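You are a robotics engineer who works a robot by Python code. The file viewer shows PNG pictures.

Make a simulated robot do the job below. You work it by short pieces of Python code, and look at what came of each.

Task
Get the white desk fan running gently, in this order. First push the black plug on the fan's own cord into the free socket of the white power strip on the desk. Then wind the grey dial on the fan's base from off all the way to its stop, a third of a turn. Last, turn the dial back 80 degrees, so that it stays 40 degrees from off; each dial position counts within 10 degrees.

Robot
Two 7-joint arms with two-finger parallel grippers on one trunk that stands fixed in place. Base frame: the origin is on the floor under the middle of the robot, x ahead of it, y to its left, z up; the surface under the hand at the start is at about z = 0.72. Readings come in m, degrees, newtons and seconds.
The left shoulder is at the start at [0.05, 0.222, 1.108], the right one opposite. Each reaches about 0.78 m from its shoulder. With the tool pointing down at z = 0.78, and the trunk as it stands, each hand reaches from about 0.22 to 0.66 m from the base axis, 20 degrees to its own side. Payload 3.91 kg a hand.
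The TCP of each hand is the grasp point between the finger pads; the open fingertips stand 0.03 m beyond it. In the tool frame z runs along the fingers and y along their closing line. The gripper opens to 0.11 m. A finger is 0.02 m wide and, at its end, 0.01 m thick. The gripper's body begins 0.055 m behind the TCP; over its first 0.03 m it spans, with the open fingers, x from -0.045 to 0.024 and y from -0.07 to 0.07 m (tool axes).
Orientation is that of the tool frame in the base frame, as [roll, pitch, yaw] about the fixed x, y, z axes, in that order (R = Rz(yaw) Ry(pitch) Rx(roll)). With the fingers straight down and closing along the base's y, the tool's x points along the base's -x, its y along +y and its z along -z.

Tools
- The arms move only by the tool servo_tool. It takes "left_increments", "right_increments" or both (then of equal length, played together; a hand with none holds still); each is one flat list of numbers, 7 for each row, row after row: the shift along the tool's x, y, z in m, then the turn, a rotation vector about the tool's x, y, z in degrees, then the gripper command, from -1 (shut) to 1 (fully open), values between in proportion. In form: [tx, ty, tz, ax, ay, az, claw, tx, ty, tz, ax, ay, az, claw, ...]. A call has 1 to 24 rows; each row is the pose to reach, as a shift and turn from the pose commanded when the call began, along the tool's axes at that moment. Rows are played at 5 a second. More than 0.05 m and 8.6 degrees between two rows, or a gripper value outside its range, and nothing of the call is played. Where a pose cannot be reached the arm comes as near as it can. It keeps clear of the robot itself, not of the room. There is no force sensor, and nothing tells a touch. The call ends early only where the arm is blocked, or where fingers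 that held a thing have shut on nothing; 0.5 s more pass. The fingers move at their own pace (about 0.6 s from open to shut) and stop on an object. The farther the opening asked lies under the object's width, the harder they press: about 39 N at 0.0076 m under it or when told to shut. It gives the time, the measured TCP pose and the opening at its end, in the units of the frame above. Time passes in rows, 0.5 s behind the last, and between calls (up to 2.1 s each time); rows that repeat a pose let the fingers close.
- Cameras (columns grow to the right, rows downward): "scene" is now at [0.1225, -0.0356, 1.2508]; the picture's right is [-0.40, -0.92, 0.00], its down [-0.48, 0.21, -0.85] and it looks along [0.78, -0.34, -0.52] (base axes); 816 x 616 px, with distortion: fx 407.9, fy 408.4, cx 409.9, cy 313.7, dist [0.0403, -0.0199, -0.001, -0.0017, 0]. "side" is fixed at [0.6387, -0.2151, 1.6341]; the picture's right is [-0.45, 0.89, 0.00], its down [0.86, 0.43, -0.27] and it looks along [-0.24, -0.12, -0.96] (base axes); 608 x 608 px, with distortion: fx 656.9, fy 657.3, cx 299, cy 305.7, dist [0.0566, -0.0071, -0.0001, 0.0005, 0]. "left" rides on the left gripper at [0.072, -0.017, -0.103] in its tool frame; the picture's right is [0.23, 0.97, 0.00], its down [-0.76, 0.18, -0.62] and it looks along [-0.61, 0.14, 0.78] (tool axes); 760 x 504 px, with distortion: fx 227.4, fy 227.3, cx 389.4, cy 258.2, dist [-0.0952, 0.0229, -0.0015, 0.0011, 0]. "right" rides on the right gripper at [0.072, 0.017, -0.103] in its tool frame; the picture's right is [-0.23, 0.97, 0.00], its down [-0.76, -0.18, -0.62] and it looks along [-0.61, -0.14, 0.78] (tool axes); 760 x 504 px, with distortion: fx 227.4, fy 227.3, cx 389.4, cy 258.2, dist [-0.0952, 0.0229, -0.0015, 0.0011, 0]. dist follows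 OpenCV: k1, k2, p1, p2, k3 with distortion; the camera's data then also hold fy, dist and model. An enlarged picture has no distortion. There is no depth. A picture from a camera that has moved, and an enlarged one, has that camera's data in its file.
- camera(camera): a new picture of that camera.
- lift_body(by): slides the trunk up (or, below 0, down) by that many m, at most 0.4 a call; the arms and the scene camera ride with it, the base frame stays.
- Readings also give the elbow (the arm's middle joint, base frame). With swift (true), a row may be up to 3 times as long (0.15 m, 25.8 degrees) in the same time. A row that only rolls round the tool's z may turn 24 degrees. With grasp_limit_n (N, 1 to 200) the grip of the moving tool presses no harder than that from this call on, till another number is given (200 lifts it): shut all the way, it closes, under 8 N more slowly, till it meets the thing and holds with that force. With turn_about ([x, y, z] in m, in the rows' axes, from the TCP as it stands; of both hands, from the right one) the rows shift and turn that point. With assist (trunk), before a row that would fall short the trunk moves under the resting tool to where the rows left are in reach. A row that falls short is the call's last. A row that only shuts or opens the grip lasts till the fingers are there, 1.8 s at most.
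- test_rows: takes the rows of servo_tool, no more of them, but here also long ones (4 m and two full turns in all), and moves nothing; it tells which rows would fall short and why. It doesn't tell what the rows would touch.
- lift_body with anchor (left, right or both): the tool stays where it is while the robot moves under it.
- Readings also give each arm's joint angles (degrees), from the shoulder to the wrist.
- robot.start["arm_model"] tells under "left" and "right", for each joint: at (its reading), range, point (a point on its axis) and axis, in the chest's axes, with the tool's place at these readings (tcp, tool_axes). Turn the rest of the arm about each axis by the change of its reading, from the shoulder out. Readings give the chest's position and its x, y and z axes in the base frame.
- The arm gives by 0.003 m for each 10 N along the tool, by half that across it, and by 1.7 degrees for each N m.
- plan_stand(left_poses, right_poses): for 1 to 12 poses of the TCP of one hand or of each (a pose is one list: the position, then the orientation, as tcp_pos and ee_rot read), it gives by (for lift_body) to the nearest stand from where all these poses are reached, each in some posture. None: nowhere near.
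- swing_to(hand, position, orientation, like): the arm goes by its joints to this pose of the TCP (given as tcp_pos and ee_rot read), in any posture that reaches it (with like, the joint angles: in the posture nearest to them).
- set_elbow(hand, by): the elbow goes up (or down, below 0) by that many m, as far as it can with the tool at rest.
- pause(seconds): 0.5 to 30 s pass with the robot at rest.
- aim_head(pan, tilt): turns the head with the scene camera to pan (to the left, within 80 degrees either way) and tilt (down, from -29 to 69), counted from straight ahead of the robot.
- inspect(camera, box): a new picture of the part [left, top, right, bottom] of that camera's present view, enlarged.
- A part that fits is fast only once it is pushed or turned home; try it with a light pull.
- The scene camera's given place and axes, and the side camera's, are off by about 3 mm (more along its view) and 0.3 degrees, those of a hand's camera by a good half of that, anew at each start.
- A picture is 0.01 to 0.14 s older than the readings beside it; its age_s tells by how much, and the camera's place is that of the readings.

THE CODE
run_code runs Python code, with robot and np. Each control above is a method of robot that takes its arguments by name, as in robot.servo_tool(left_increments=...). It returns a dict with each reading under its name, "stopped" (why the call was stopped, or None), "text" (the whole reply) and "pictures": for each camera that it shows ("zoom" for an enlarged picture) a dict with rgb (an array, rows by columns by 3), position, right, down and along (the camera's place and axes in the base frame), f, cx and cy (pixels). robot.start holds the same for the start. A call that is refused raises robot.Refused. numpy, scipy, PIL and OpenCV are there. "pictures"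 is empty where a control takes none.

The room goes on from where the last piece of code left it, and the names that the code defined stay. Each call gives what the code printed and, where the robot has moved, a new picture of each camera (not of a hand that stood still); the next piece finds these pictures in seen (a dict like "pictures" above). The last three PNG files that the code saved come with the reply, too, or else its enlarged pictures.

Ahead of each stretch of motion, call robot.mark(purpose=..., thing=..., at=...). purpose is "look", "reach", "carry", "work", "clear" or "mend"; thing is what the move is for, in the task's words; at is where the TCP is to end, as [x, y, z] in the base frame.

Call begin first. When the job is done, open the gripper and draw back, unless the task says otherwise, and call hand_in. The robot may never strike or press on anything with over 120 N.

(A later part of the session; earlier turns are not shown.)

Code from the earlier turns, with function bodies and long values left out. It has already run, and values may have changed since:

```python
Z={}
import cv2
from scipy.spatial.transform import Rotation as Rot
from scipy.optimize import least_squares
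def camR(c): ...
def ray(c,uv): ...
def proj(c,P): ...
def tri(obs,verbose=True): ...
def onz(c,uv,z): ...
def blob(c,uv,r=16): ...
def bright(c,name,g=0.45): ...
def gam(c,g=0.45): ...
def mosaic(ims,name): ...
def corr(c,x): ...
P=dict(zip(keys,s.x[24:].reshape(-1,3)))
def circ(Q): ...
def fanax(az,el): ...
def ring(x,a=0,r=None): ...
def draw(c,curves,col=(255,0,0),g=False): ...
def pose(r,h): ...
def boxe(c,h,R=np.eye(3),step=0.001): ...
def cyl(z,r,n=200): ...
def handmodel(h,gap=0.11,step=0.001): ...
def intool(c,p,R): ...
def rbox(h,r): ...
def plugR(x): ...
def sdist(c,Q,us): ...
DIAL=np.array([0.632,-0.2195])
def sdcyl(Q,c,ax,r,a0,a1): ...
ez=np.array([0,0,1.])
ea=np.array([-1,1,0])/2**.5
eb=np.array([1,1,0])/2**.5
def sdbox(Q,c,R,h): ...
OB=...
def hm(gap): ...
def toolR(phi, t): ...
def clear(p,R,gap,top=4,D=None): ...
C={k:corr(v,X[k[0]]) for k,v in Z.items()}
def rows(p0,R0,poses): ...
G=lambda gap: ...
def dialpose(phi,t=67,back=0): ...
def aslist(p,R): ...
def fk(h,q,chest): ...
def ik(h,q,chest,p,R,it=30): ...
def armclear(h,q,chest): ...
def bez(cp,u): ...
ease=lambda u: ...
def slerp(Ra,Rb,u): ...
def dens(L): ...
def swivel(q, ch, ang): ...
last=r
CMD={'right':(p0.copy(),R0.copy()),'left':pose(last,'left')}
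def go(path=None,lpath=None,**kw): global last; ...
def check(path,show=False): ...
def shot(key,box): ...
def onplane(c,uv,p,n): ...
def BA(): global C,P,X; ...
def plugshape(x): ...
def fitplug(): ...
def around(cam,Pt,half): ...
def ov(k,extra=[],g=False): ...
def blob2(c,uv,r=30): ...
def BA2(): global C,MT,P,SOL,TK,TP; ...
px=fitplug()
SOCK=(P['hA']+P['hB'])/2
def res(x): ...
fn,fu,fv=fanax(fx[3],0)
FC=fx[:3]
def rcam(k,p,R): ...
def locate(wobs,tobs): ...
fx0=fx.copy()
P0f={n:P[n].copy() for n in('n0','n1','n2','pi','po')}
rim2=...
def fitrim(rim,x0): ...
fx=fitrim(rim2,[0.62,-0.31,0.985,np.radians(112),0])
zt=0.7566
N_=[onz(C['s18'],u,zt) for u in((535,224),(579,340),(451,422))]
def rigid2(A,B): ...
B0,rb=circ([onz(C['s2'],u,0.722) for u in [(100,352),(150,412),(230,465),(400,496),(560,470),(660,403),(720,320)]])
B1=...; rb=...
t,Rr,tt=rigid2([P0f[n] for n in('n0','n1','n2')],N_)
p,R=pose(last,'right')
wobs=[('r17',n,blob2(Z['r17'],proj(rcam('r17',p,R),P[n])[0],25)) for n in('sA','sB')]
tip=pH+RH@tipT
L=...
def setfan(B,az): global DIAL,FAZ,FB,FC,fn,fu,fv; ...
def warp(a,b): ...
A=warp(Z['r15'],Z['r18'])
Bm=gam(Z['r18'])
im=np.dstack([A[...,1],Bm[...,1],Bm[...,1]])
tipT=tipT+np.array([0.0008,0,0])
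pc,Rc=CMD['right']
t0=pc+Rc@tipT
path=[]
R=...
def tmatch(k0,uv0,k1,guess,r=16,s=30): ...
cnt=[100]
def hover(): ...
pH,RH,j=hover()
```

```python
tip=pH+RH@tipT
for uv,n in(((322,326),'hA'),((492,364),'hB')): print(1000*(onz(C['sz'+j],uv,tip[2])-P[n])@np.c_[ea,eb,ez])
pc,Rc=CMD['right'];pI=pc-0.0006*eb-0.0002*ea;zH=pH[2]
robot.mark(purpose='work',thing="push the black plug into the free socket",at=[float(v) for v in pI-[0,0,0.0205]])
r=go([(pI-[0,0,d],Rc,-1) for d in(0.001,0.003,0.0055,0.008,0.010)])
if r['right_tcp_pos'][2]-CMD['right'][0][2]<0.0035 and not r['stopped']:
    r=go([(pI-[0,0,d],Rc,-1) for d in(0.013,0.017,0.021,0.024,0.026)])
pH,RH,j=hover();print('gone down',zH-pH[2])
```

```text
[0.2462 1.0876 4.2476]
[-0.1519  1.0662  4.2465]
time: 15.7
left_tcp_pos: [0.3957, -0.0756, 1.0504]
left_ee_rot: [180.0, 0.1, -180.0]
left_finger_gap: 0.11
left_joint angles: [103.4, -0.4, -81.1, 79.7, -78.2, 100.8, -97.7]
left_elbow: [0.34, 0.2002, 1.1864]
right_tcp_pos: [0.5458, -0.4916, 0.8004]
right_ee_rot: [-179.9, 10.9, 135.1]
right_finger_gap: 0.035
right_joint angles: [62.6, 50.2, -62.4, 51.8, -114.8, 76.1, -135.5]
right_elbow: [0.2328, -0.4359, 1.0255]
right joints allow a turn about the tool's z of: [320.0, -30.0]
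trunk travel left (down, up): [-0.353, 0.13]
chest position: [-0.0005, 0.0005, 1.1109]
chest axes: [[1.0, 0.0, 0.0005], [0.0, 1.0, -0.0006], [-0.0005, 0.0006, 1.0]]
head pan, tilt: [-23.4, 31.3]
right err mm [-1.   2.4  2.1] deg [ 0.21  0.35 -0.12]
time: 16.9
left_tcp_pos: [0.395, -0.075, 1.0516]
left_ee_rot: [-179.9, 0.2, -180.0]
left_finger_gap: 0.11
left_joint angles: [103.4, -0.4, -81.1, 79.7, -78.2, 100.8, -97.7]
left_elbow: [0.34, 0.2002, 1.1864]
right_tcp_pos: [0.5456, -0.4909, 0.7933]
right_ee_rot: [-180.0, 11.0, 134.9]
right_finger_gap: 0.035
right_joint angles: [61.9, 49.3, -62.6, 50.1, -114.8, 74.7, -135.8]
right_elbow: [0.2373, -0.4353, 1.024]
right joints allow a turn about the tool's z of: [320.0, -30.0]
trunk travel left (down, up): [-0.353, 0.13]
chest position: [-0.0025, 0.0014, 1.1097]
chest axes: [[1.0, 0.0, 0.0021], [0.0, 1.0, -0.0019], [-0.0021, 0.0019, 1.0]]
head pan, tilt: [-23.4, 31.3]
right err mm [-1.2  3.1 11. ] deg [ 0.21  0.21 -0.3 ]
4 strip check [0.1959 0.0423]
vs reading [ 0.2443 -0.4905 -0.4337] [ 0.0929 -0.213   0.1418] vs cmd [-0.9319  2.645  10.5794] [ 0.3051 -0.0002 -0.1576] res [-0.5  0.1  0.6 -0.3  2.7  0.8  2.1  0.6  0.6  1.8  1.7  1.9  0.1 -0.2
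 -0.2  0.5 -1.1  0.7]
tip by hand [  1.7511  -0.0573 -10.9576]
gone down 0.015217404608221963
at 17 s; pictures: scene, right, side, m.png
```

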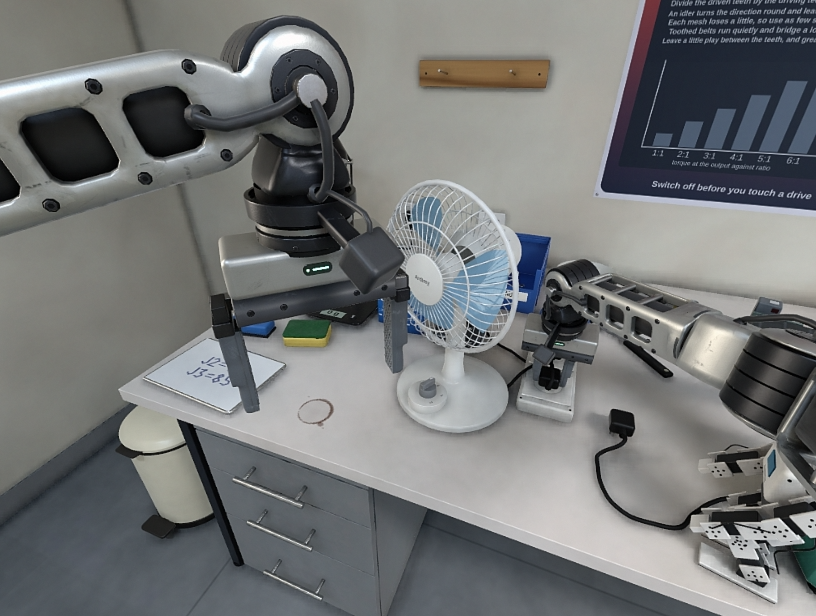

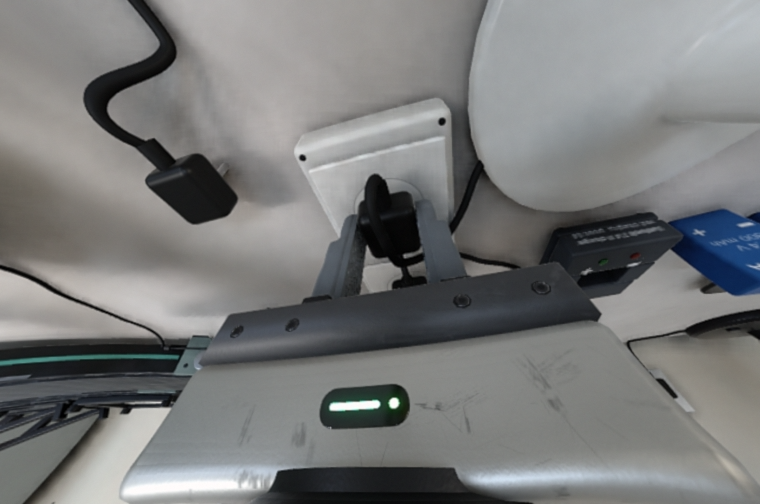

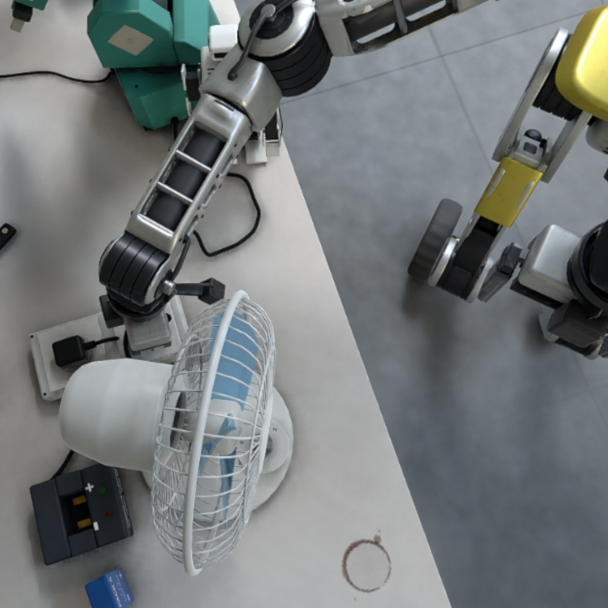

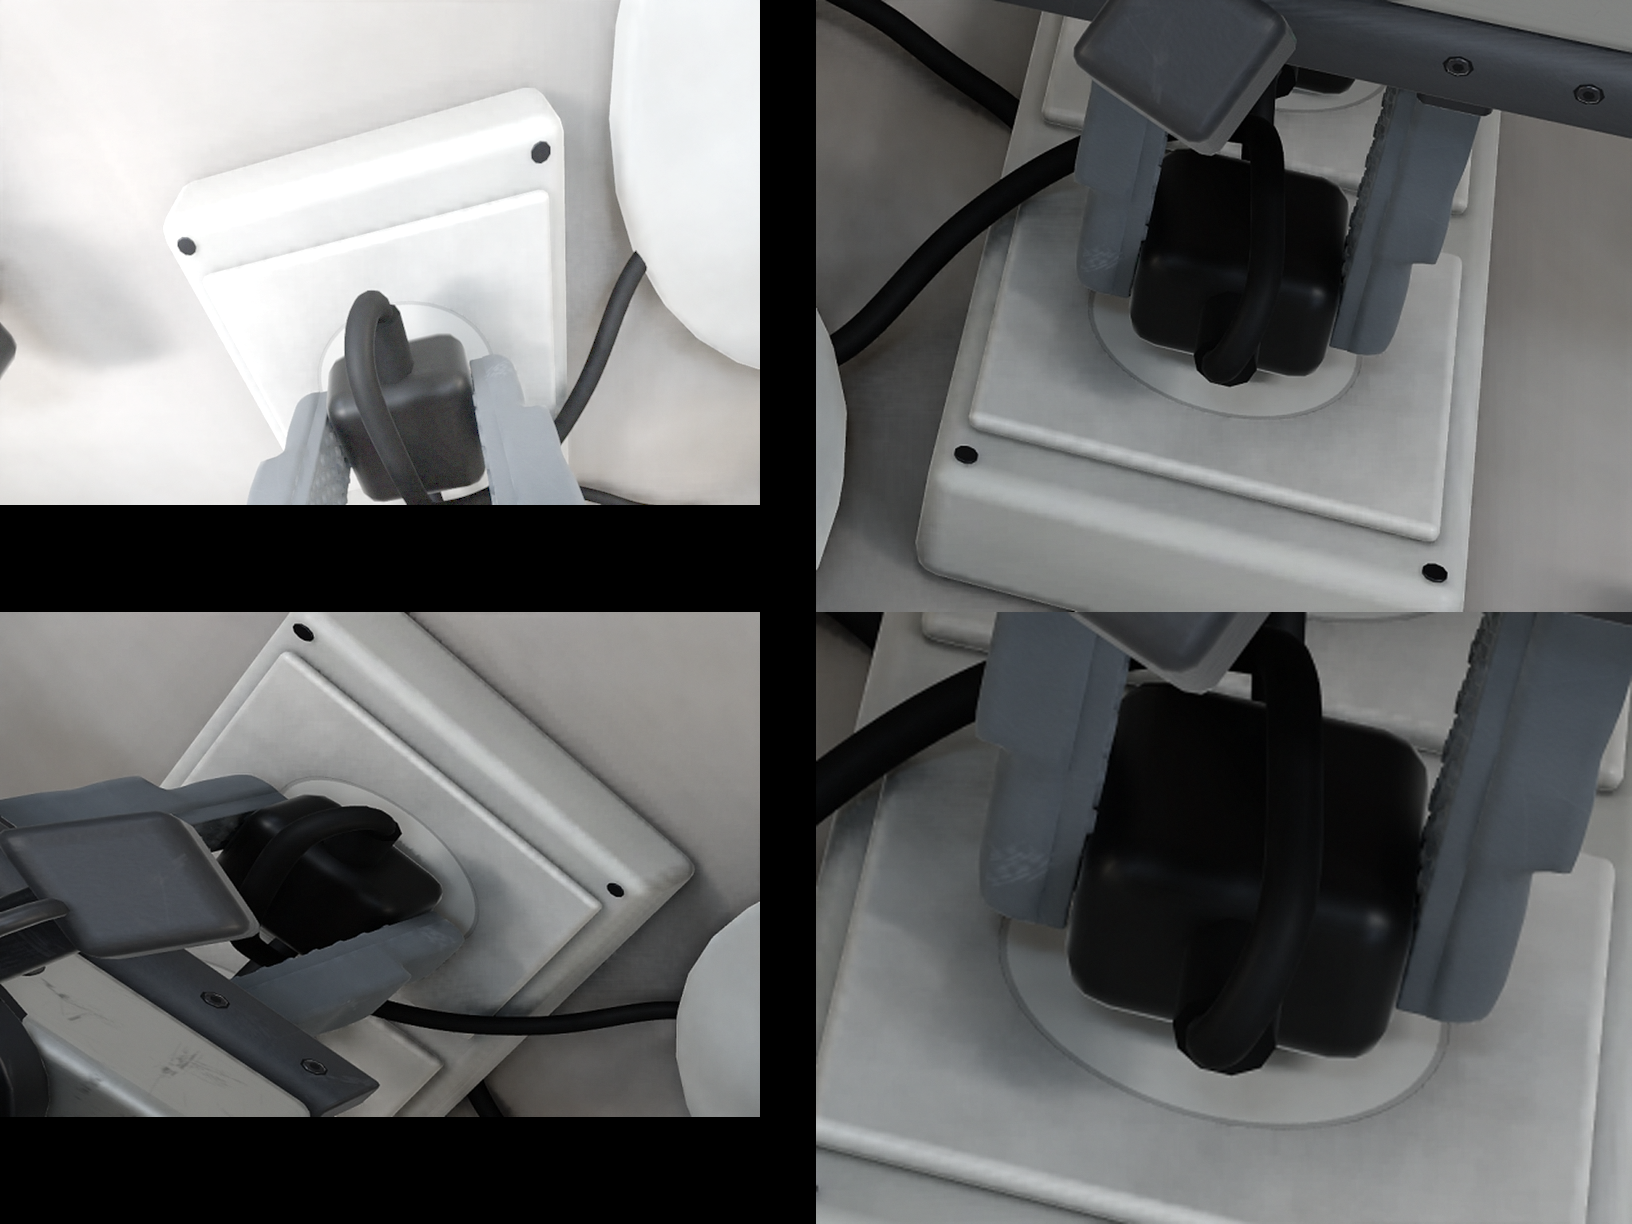

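```python
def fitpos(S,x0,free=(0,1,2)):
    def full(y):
        x=px.copy();x[:3]=x0;x[list(free)]+=y;return x
    def res(y):
        x=full(y);Q=plugshape(x)@plugR(x).T+x[:3];r=[]
        for k,us in S.items(): r+=sdist(C[k],Q,us)
        return r
    s=least_squares(res,np.zeros(len(free)),x_scale=0.001,loss='soft_l1');print('rms',np.std(s.fun));return full(s.x)
S2={'s1':[(520,42),(560,48),(600,56),(610,70),(607,110),(599,150),(587,163),(500,145),(491,130),(495,90),(505,52)],
'd6':[(290,127),(240,140),(180,159),(162,180),(172,225),(185,268),(205,288),(265,279),(330,260),(344,243),(325,160),(310,135)],
'l6':[(280,191),(250,197),(210,218),(166,262),(166,278),(230,323),(295,362),(325,357),(370,331),(408,290),(405,272)]}
x2=fitpos(S2,SOCK-0.097*ea+[0,0,0.012]);print('other plug',1000*(x2[:3]-SOCK)@np.c_[ea,eb,ez])
S3={'sz'+j:[(335,73),(310,95),(252,345),(262,378),(290,397),(340,407),(480,437),(535,445),(565,432),(590,370),(611,175),(600,140),(570,120),(420,87)],
'r'+j:[(445,334),(420,339),(461,343),(468,370),(484,470),(470,484),(380,501),(360,490),(330,400),(333,366)]}
x3=fitpos(S3,SOCK+[0,0,0.015]);print('fan plug',1000*(x3[:3]-SOCK)@np.c_[ea,eb,ez])
```

```text
rms 1.961653691190281
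other plug [-99.506    0.1194  12.4799]
rms 2.340167629520464
fan plug [-1.5062 -0.3284 15.8951]
at 17 s; pictures: none, as the robot has not moved
```

```python
r=go([(pI-0.0008*ea*min(1,(d-0.026)/0.003)-[0,0,d],Rc,-1) for d in(0.028,0.031,0.0335,0.035)])
j0=j;pH,RH,j=hover();print('gone down',zH-pH[2])
```

```text
time: 17.9
left_tcp_pos: [0.3939, -0.0753, 1.0525]
left_ee_rot: [-179.9, 0.2, -180.0]
left_finger_gap: 0.11
left_joint angles: [103.4, -0.4, -81.1, 79.7, -78.2, 100.8, -97.7]
left_elbow: [0.34, 0.2002, 1.1864]
right_tcp_pos: [0.5454, -0.4912, 0.7891]
right_ee_rot: [-180.0, 11.2, 134.9]
right_finger_gap: 0.035
right_joint angles: [61.4, 48.9, -62.7, 49.6, -114.9, 73.8, -135.9]
right_elbow: [0.2375, -0.4375, 1.0172]
right joints allow a turn about the tool's z of: [320.0, -30.0]
trunk travel left (down, up): [-0.353, 0.13]
chest position: [-0.0024, 0.0022, 1.1102]
chest axes: [[1.0, 0.0, 0.0029], [0.0, 1.0, -0.0024], [-0.0029, 0.0024, 1.0]]
head pan, tilt: [-23.4, 31.3]
right err mm [-1.9  3.4 15.8] deg [ 0.07  0.07 -0.3 ]
4 strip check [-0.0073 -0.3565]
vs reading [ 0.2346  0.3933 -1.2208] [-0.5502 -0.3962  0.2141] vs cmd [-1.7073  3.7945 14.5923] [-0.4787 -0.3267 -0.086 ] res [ 1.8  1.9 -0.2 -1.1 -0.7  3.3 -0.7  3.6 -2.1  4.6 -1.4  4.3  0.1  0.2
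 -0.6 -2.8 -2.   1.1]
tip by hand [  1.5992  -0.0806 -15.87  ]
gone down 0.02020450860776679
at 18 s; pictures: scene, right, side, m.png
```

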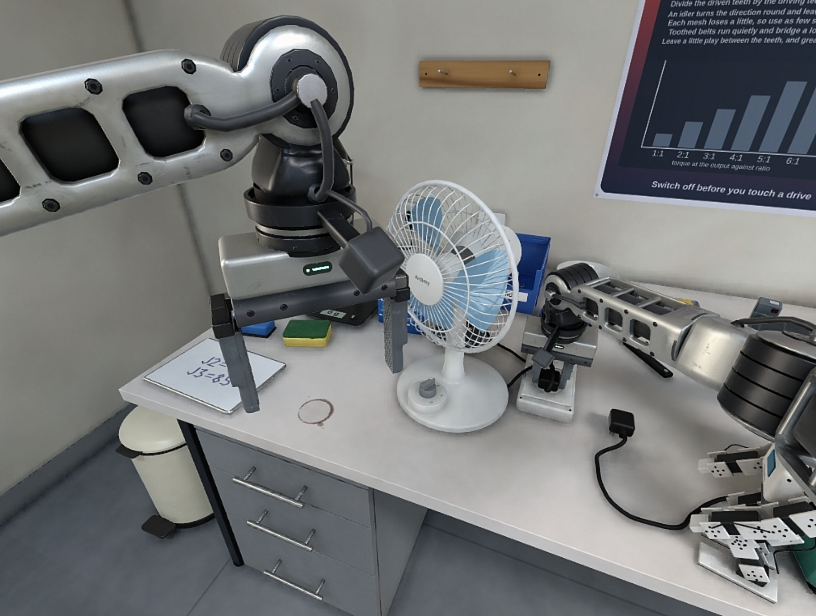

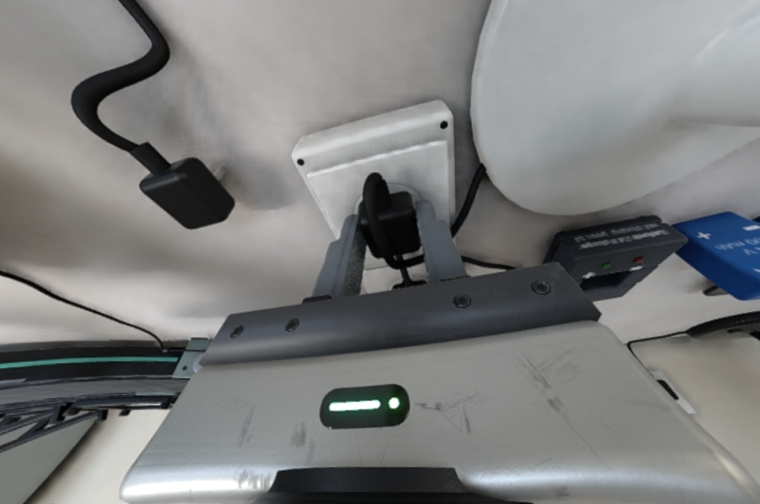

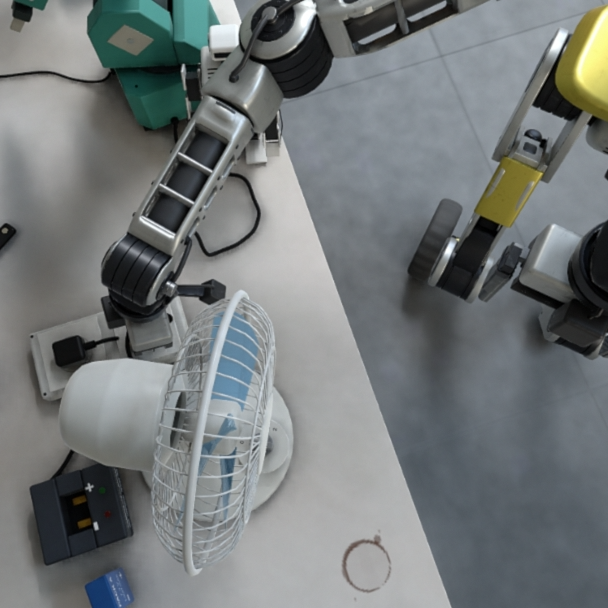

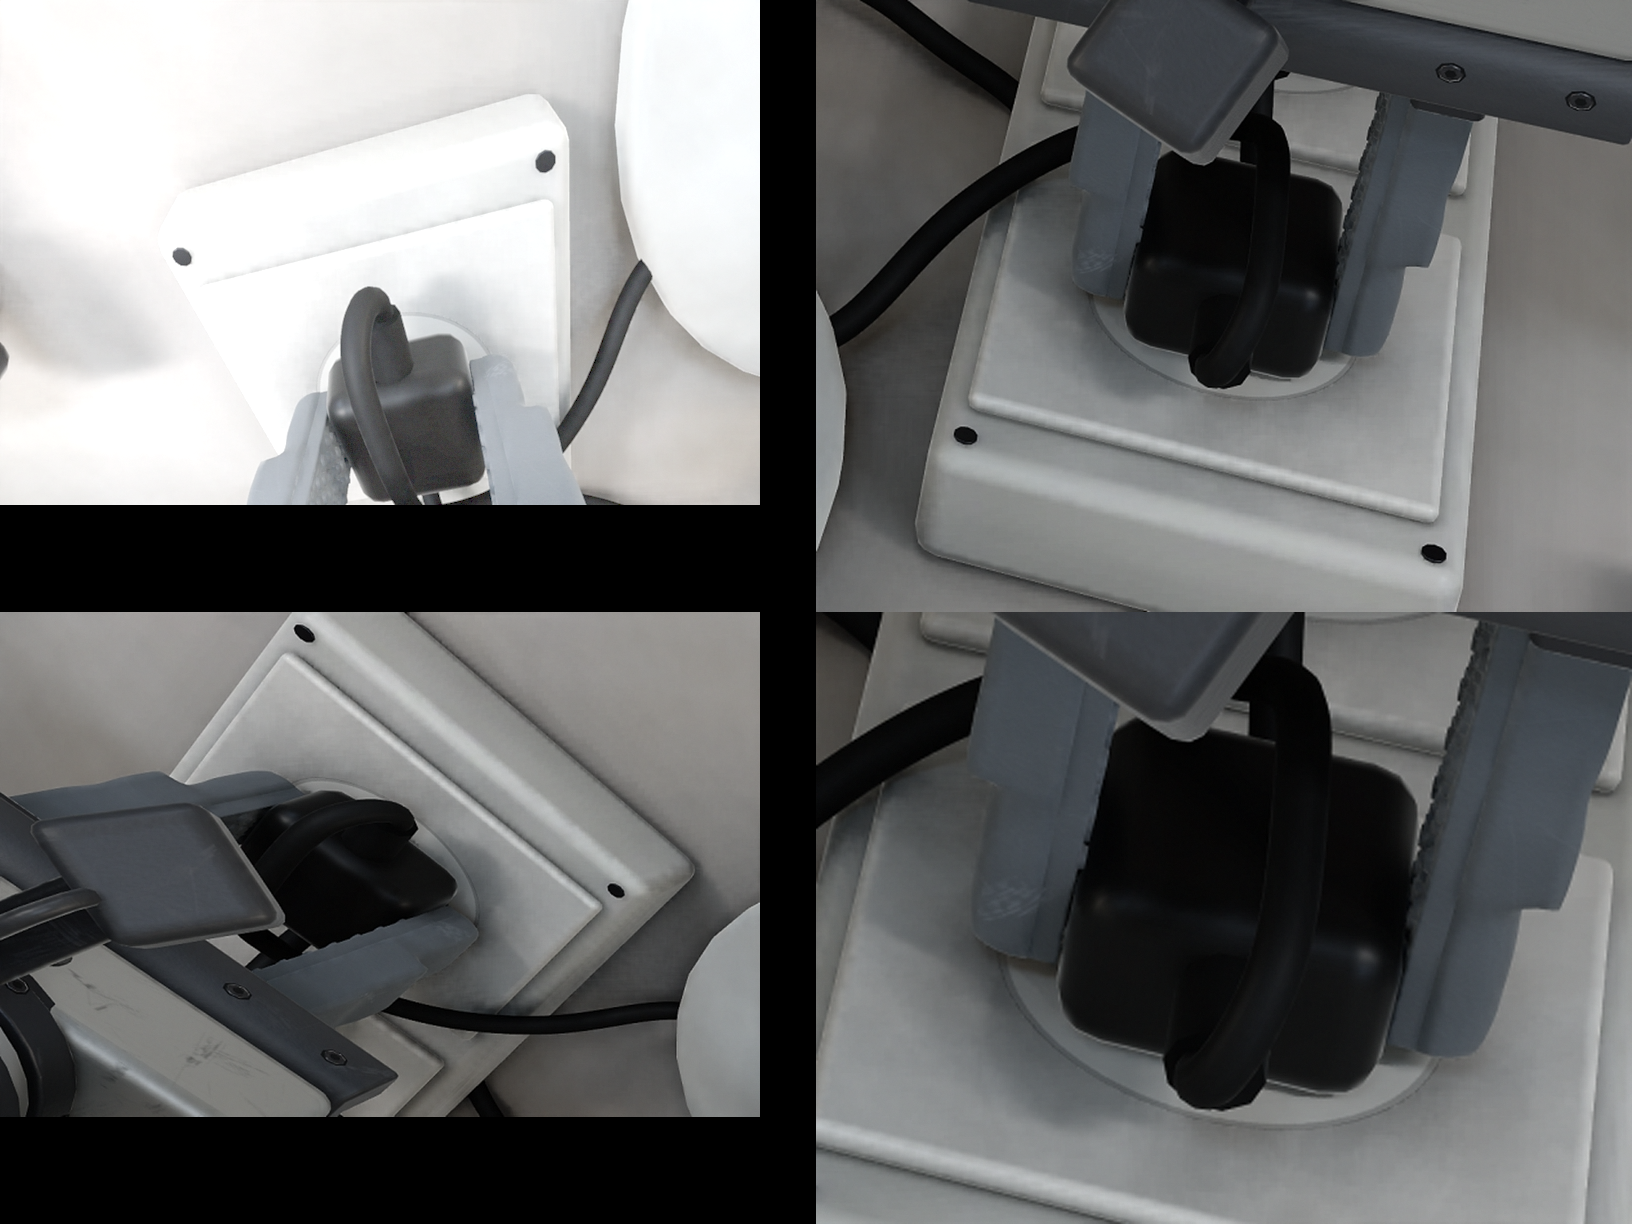

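```python
pS=pH.copy();jS=j
robot.mark(purpose='work',thing="light pull on the black plug to check that it holds",at=[float(v) for v in pI-[0,0,0.0185]])
r=go([(pI-[0,0,d],Rc,-1) for d in(0.032,0.026,0.021,0.0182)])
pH,RH,j=hover();print('gone down',zH-pH[2])
```

```text
time: 19.0
left_tcp_pos: [0.3969, -0.0772, 1.0521]
left_ee_rot: [180.0, 0.0, -180.0]
left_finger_gap: 0.11
left_joint angles: [103.5, -0.4, -81.1, 79.6, -78.1, 100.9, -97.7]
left_elbow: [0.34, 0.2002, 1.1864]
right_tcp_pos: [0.5455, -0.4913, 0.7892]
right_ee_rot: [180.0, 11.0, 135.0]
right_finger_gap: 0.035
right_joint angles: [61.5, 49.6, -62.8, 50.9, -114.7, 74.3, -135.3]
right_elbow: [0.2344, -0.4348, 1.0196]
right joints allow a turn about the tool's z of: [320.0, -30.0]
trunk travel left (down, up): [-0.353, 0.13]
chest position: [0.0002, -0.0008, 1.111]
chest axes: [[1.0, 0.0, -0.0003], [0.0, 1.0, 0.0001], [0.0003, -0.0001, 1.0]]
head pan, tilt: [-23.4, 31.3]
right err mm [-1.3  2.7 -0.9] deg [ 0.21  0.21 -0.2 ]
3 strip check [0.1204 1.0349]
vs reading [ 0.4893  0.0177 -1.6494] [-0.1831  0.0024 -0.0099] vs cmd [-0.7869  2.7533 -2.5363] [ 0.0287  0.2146 -0.2103] res [ 0.7  0.3 -0.4  0.  -1.2  0.4 -1.8  0.6 -2.2  0.2  0.2  0.  -0.8 -0.9
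  0.  -0. ]
tip by hand [  1.6861  -0.1987 -16.269 ]
gone down 0.02053308759088035
at 19 s; pictures: scene, side, m.png
```

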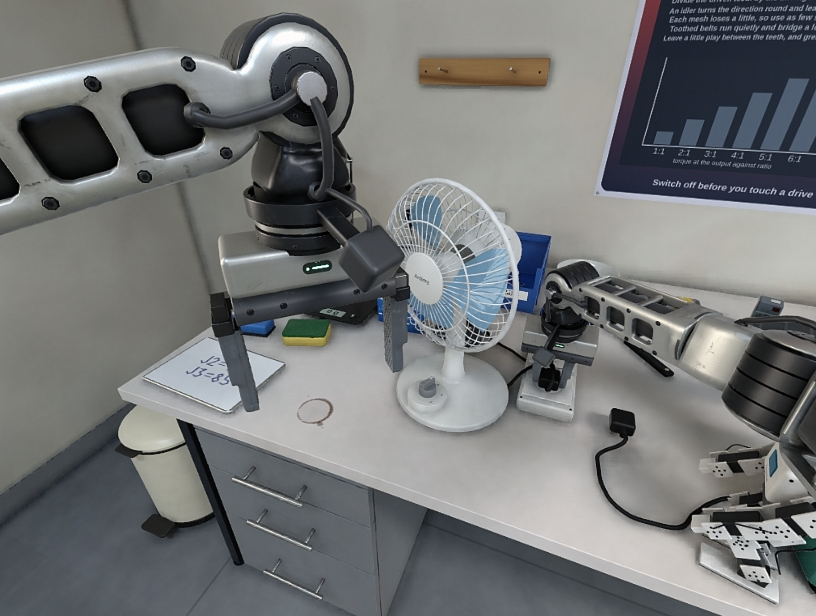

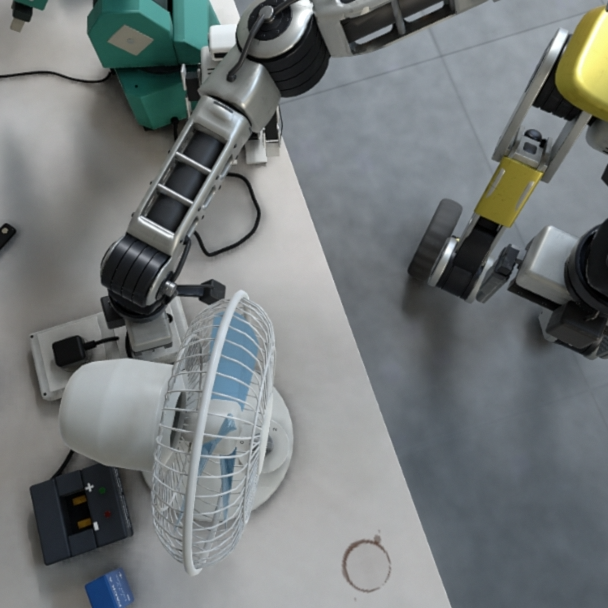

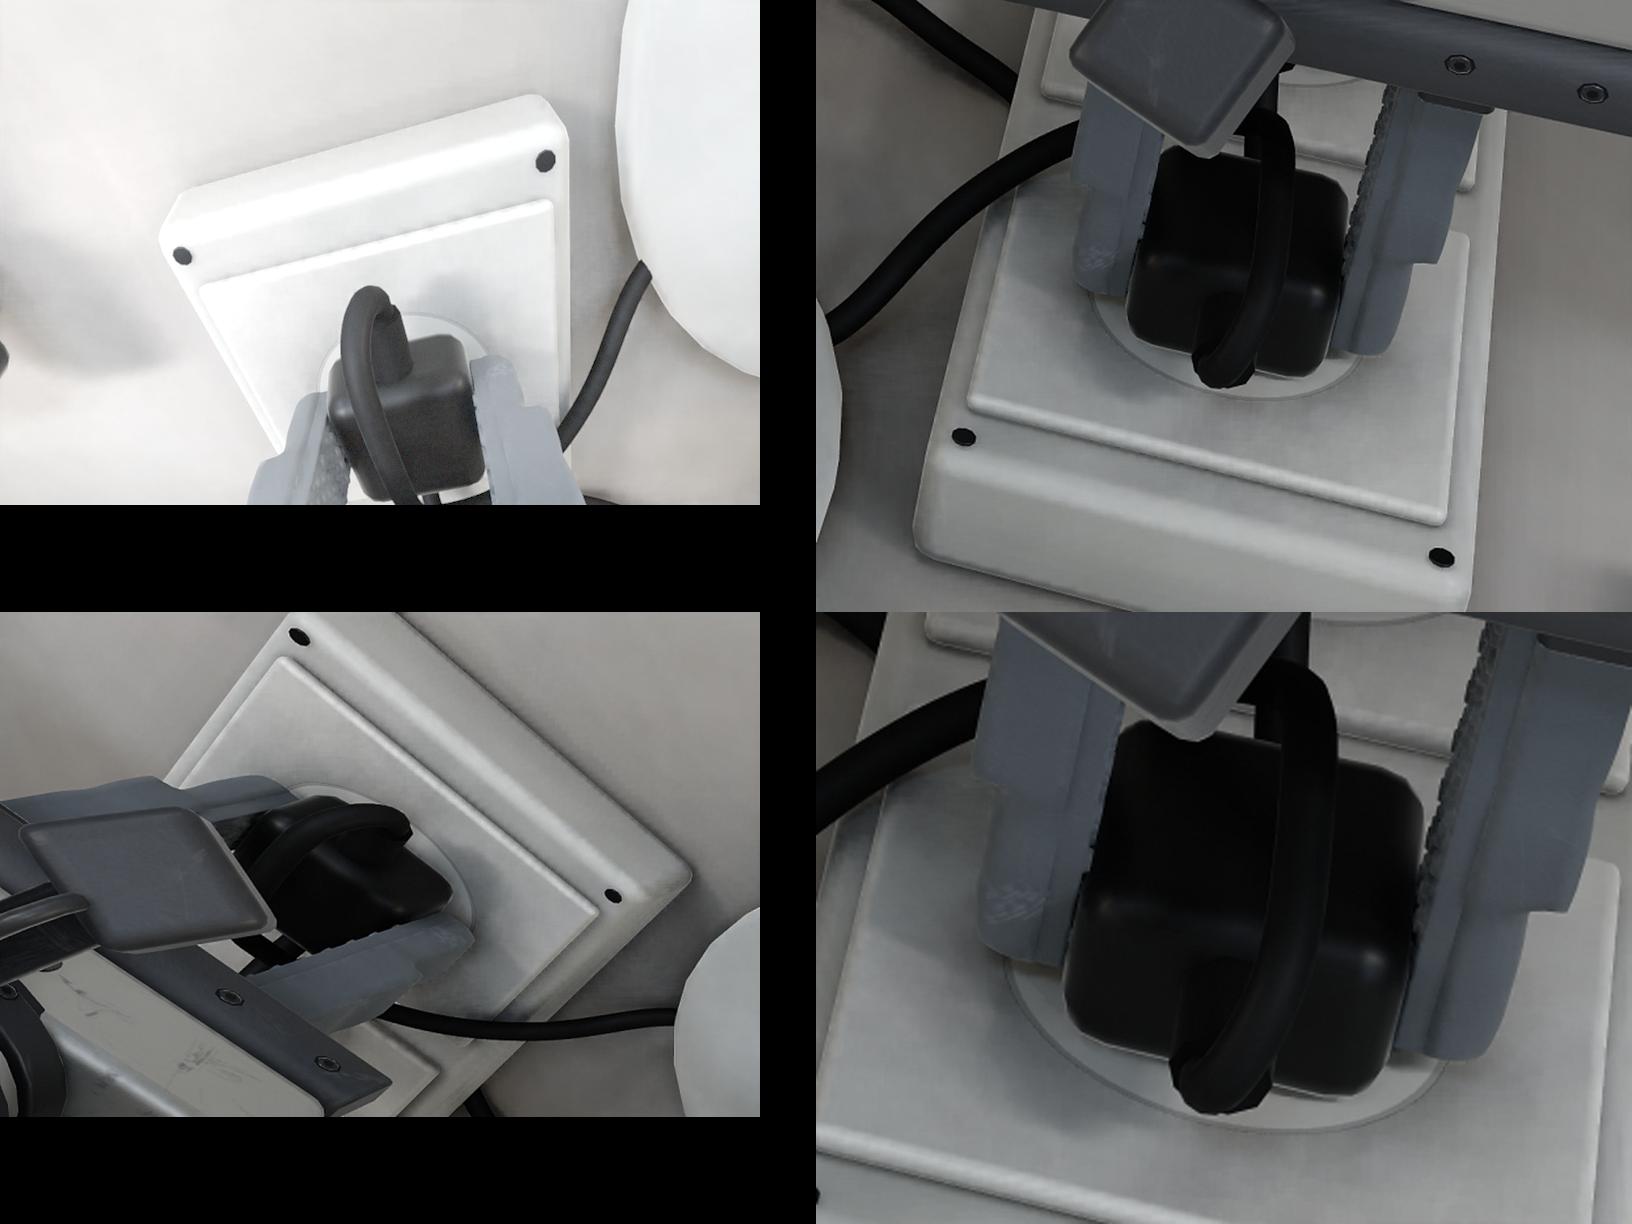

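```python
pN=pI-[0,0,0.0203]
path=[(pN,Rc,G(0.046)),(pN+[0,0,0.001],Rc,G(0.046))]
for i in range(1,5):
    u=ease(i/4);path.append((pN+[0,0,0.001+0.0215*u]-0.010*ea*u**2,Rc,G(0.046)))
check(path)
robot.mark(purpose='clear',thing="the black plug on the fan's cord",at=[float(v) for v in path[-1][0]])
r=go(path)
pH,RH,j=hover()
shot('r20',[290,130,500,290]);C['r20']=rcam('r20',pH,RH);shot('s20',around('scene',SOCK+[0,0,0.02]+0.02*eb,36));shot('l20',around('left',SOCK+[0,0,0.02]+0.015*eb,42));shot('d20',[90,295,180,385])
mosaic([gam(Z[k]) for k in('r20','s20','l20','d20')],'m.png')
```

```text
[(9.0, 'fing-strip'), (9, 'upper-toyhead'), (11, 'fore-toyhead'), (27.2, 'cam-cage'), (27.7, 'wrist-cage'), (34.0, 'wrist-motor'), (36.6, 'fing-desk')]
time: 20.6
left_tcp_pos: [0.3967, -0.0771, 1.052]
left_ee_rot: [180.0, 0.1, -180.0]
left_finger_gap: 0.11
left_joint angles: [103.5, -0.4, -81.1, 79.7, -78.2, 100.9, -97.7]
left_elbow: [0.34, 0.2002, 1.1864]
right_tcp_pos: [0.5532, -0.5002, 0.8118]
right_ee_rot: [179.7, 11.5, 135.0]
right_finger_gap: 0.0458
right_joint angles: [64.7, 49.1, -62.6, 48.4, -114.7, 76.2, -137.7]
right_elbow: [0.2432, -0.4354, 1.0325]
right joints allow a turn about the tool's z of: [320.0, -30.0]
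trunk travel left (down, up): [-0.353, 0.13]
chest position: [-0.0, -0.0007, 1.1113]
chest axes: [[1.0, 0.0, 0.0], [0.0, 1.0, 0.0], [0.0, 0.0, 1.0]]
head pan, tilt: [-23.4, 31.3]
right err mm [-0.6  0.9  1.3] deg [ 0.07 -0.35 -0.14]
4 strip check [0.0292 0.3951]
vs reading [ 0.8289  0.0682 -0.6691] [-0.1762  0.2167 -0.0617] vs cmd [0.1816 0.9749 0.644 ] [-0.1096 -0.1328 -0.202 ] res [ 0.2  0.2 -0.2 -0.1 -0.6  0.1 -1.3  0.5 -0.5  0.1 -0.9 -0.6  0.4  0.
 -0.3 -0.9  1.1 -0.3]
tip by hand [-10.5686  -0.6368   7.3424]
at 21 s; pictures: scene, right, side, m.png
```

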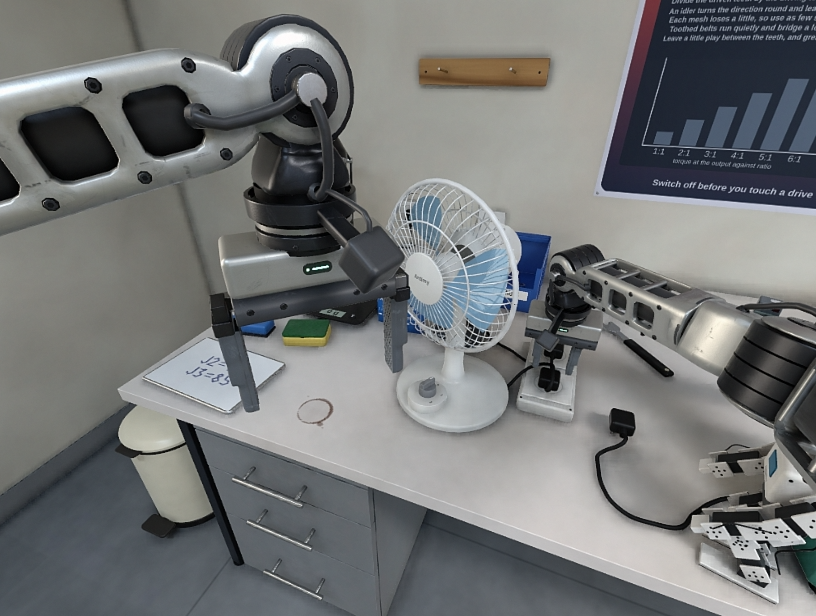

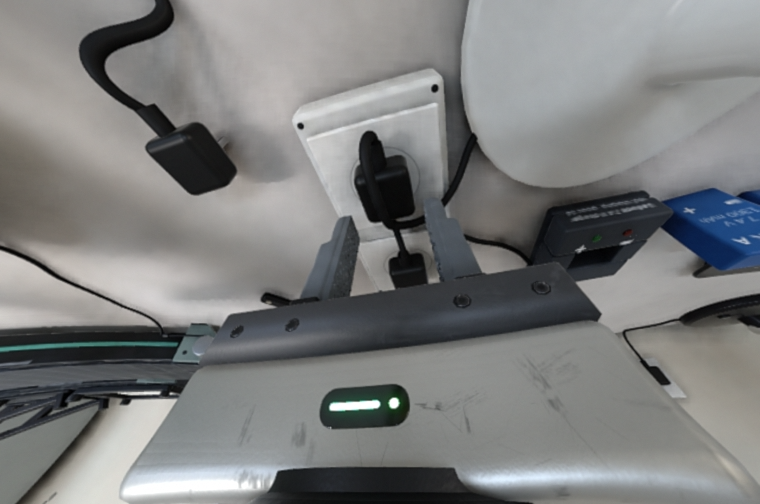

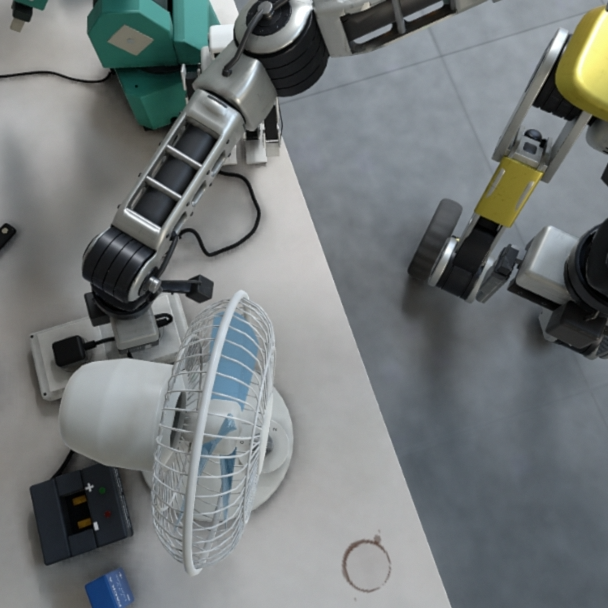

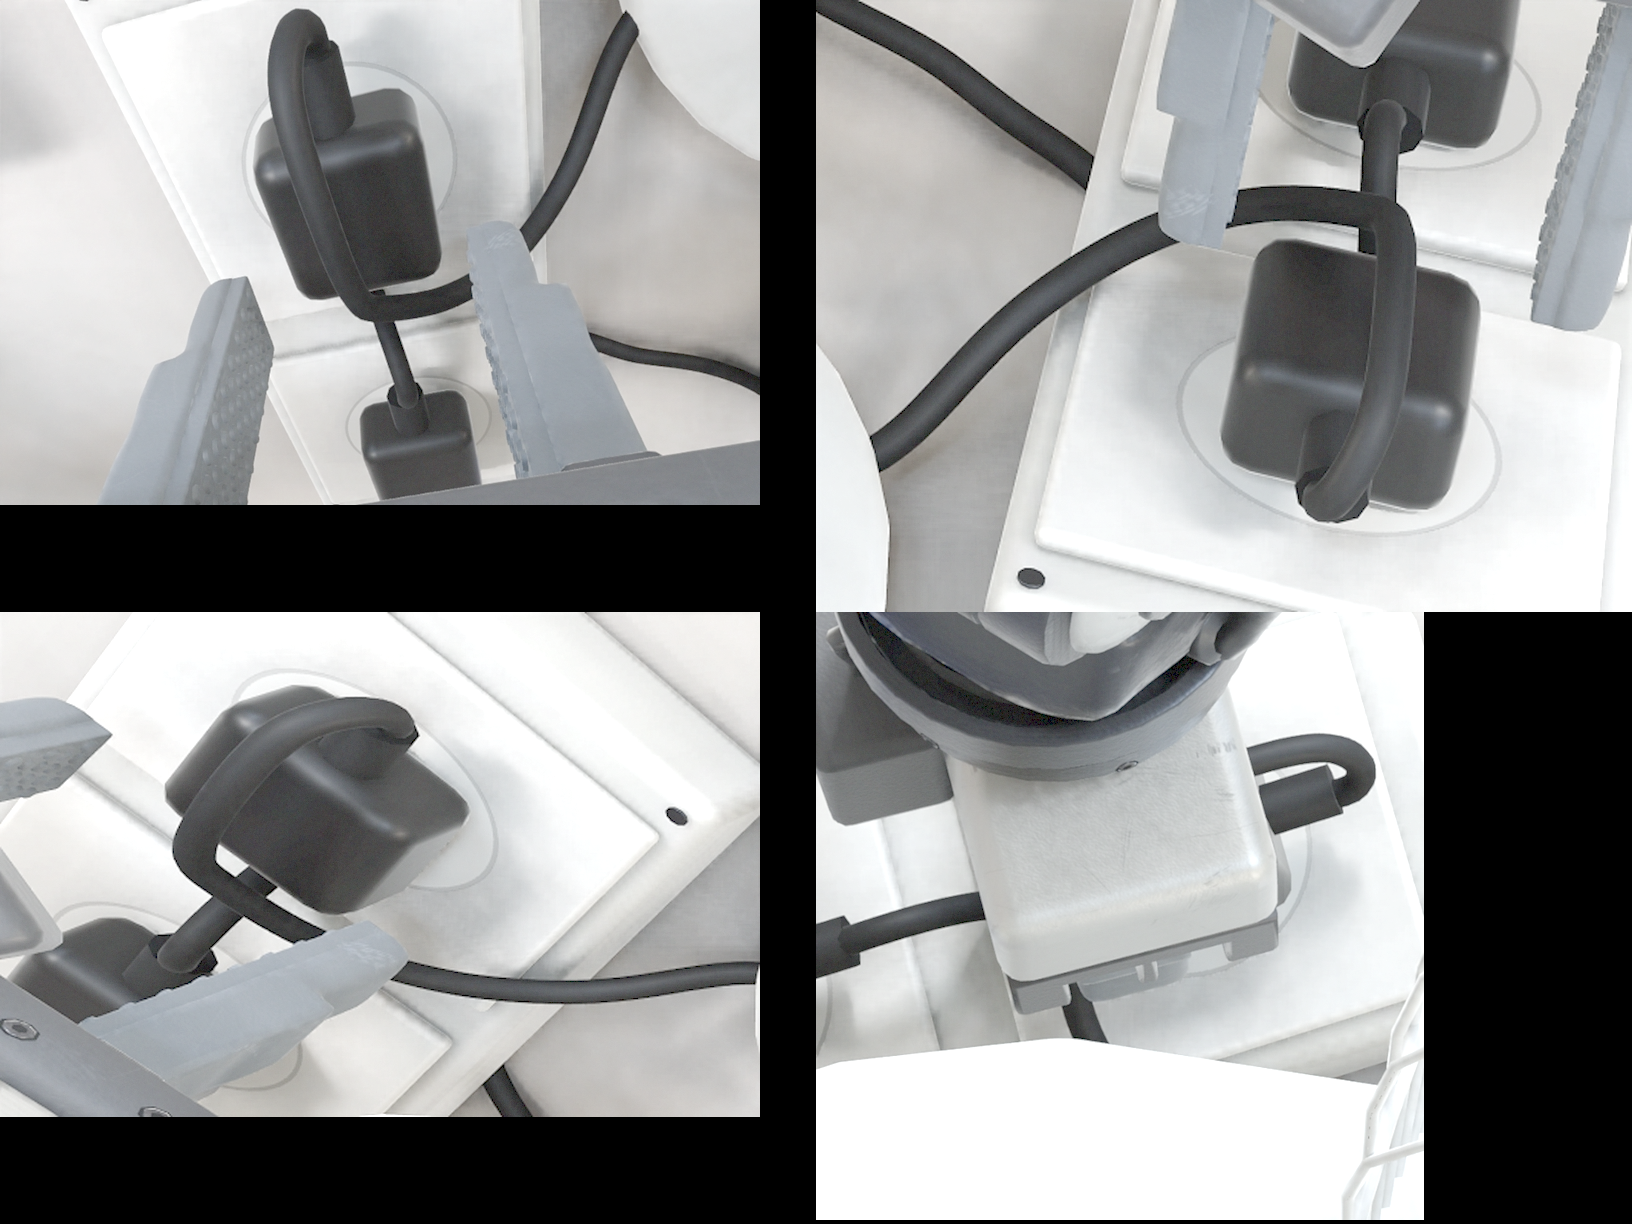

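```python
AB=np.c_[ea,eb,ez]
def trace(k,us,L):
    out=[]
    for u in us:
        Q=np.array([onz(C[k],u,z) for z in np.arange(0.72,0.83,0.0005)]);e=0
        for k2 in L: e=e+(np.linalg.norm(proj(C[k2],Q)[:,None]-dens(L[k2])[None],axis=2).min(1))**2
        q=Q[e.argmin()];out.append(q);print(np.round(1000*(q-SOCK)@AB,1),round(e.min()**.5,1))
    print('len',np.linalg.norm(np.diff(out,axis=0),axis=1).sum());return np.array(out)
CO=trace('s20',[(60,455),(120,395),(190,322),(260,268),(340,228),(430,206),(500,203),(570,218),(581,270),(578,330),(568,400),(548,455),(520,497)],
{'r20':[(633,22),(607,70),(585,130),(563,185),(530,235),(470,286),(420,302),(372,307),(345,270),(322,220),(302,160),(286,90),(290,35),(305,22)],
'l20':[(755,360),(660,372),(570,381),(480,375),(405,360),(320,325),(250,290),(197,252),(205,205),(235,160),(280,117),(340,98),(398,108)]})
print('tips',1000*(pH+RH[:,2]*0.03-SOCK)@AB)
S3={'s20':[(460,241),(490,242),(440,262),(423,330),(405,420),(407,448),(425,465),(470,478),(600,509),(628,499),(645,440),(664,315),(655,285),(620,270)],
'r20':[(400,89),(370,93),(414,103),(428,170),(441,255),(435,274),(400,283),(315,299),(298,290),(255,170),(258,130)],
'l20':[(295,74),(255,85),(200,130),(166,175),(170,192),(300,288),(335,301),(370,290),(450,238),(468,210),(460,185)]}
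x3=fitpos(S3,SOCK+[0,0,0.013]);print('fan plug',1000*(x3[:3]-SOCK)@AB)
```

```text
[  4.6  70.5 -24.7] 1.4
[ -4.2  63.  -16.2] 3.9
[-12.1  54.3  -3.7] 4.1
[-17.9  45.    6.3] 2.0
[-21.7  33.8  15.3] 2.2
[-21.   20.6  24.3] 3.7
[-16.5  10.2  31.3] 3.0
[-13.9  -0.6  33.3] 5.7
[ 1.1 -3.3 34.8] 3.4
[16.4 -4.2 34.8] 2.6
[29.6 -4.5 31.3] 4.3
[36.3 -3.2 25.3] 1.3
[39.7 -0.5 18.8] 5.4
len 0.16300795225038267
tips [-11.1117  -0.531   29.9866]
rms 2.859358891148681
fan plug [-1.2123  0.1011 11.1283]
at 21 s; pictures: none, as the robot has not moved
```

```python
pc,Rc=CMD['right'];t0=pc+Rc[:,2]*0.03;N=7;path=[]
for i in range(1,N+1):
    u=ease(i/N);d=0.012*ea*u+0.034*eb*u+np.array([0,0,0.0005*u])
    R=Rot.from_rotvec(-ea*np.radians(7.5)*u).as_matrix()@toolR(135.2,11.3-2.5*u)
    path.append((t0+d-R[:,2]*0.03,R,G(0.046-0.022*u)))
    p,R,g=path[-1];gap=(g+1)*0.055;q=handmodel('right',gap)['fing']@R.T+p
    print(np.round(1000*(p-0.19*R[:,2]-(pc-0.19*Rc[:,2]))@AB),round(1000*(q[:,2].min()-SOCK[2]),1),clear(p,R,gap,3))
w=check(path)
if w[0][0]>8 and dict((n,d) for d,n in w)['wrist-cage']>15 and dict((n,d) for d,n in w)['cam-cage']>10:
    robot.mark(purpose='mend',thing="the fan's cord, hooked round its plug",at=[float(v) for v in path[-1][0]])
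    r=go(path)
    p,R=pose(last,'right')
    shot('r21',[270,110,500,280]);C['r21']=rcam('r21',p,R);shot('s21',around('scene',SOCK+[0,0,0.02]+0.02*eb,40));shot('l21',around('left',SOCK+[0,0,0.02]+0.015*eb,46));shot('d21',[90,295,200,405])
    mosaic([gam(Z[k]) for k in('r21','s21','l21','d21')],'m.png')
```

```text
[0. 0. 0.] 27.2 [(26.3, 'cam-cage'), (31.3, 'fing-strip'), (33.7, 'wrist-motor')]
[0. 1. 0.] 26.8 [(23.8, 'cam-cage'), (30.9, 'fing-strip'), (33.0, 'wrist-motor')]
[1. 2. 1.] 26.3 [(20.3, 'cam-cage'), (30.4, 'fing-strip'), (32.0, 'wrist-motor')]
[2. 3. 1.] 25.8 [(16.5, 'cam-cage'), (30.0, 'fing-strip'), (31.0, 'wrist-motor')]
[2. 5. 1.] 25.6 [(13.3, 'cam-cage'), (29.7, 'fing-strip'), (30.1, 'wrist-motor')]
[2. 5. 0.] 25.5 [(11.1, 'cam-cage'), (29.5, 'wrist-motor'), (29.6, 'fing-strip')]
[3. 6. 0.] 25.4 [(10.4, 'cam-cage'), (29.3, 'wrist-motor'), (29.6, 'fing-strip')]
[(10.4, 'cam-cage'), (18, 'upper-toyhead'), (20, 'fore-toyhead'), (29.3, 'wrist-motor'), (29.6, 'fing-strip'), (31.0, 'wrist-cage'), (34.0, 'rail-bracket')]
time: 22.6
left_tcp_pos: [0.3959, -0.0767, 1.0504]
left_ee_rot: [180.0, 0.1, -180.0]
left_finger_gap: 0.11
left_joint angles: [103.4, -0.4, -81.1, 79.7, -78.2, 100.8, -97.7]
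left_elbow: [0.34, 0.2002, 1.1864]
right_tcp_pos: [0.5659, -0.4729, 0.814]
right_ee_rot: [172.7, 8.8, 134.1]
right_finger_gap: 0.0235
right_joint angles: [63.7, 48.3, -59.7, 48.7, -109.9, 74.5, -138.0]
right_elbow: [0.2427, -0.4368, 1.0267]
right joints allow a turn about the tool's z of: [320.0, -30.0]
trunk travel left (down, up): [-0.353, 0.13]
chest position: [0.0002, 0.0014, 1.1101]
chest axes: [[1.0, 0.0, 0.0005], [0.0, 1.0, -0.0001], [-0.0005, 0.0001, 1.0]]
head pan, tilt: [-23.4, 31.3]
right err mm [-1.7 -0.7  3. ] deg [-0.23  0.17  0.02]
at 23 s; pictures: scene, right, side, m.png
```

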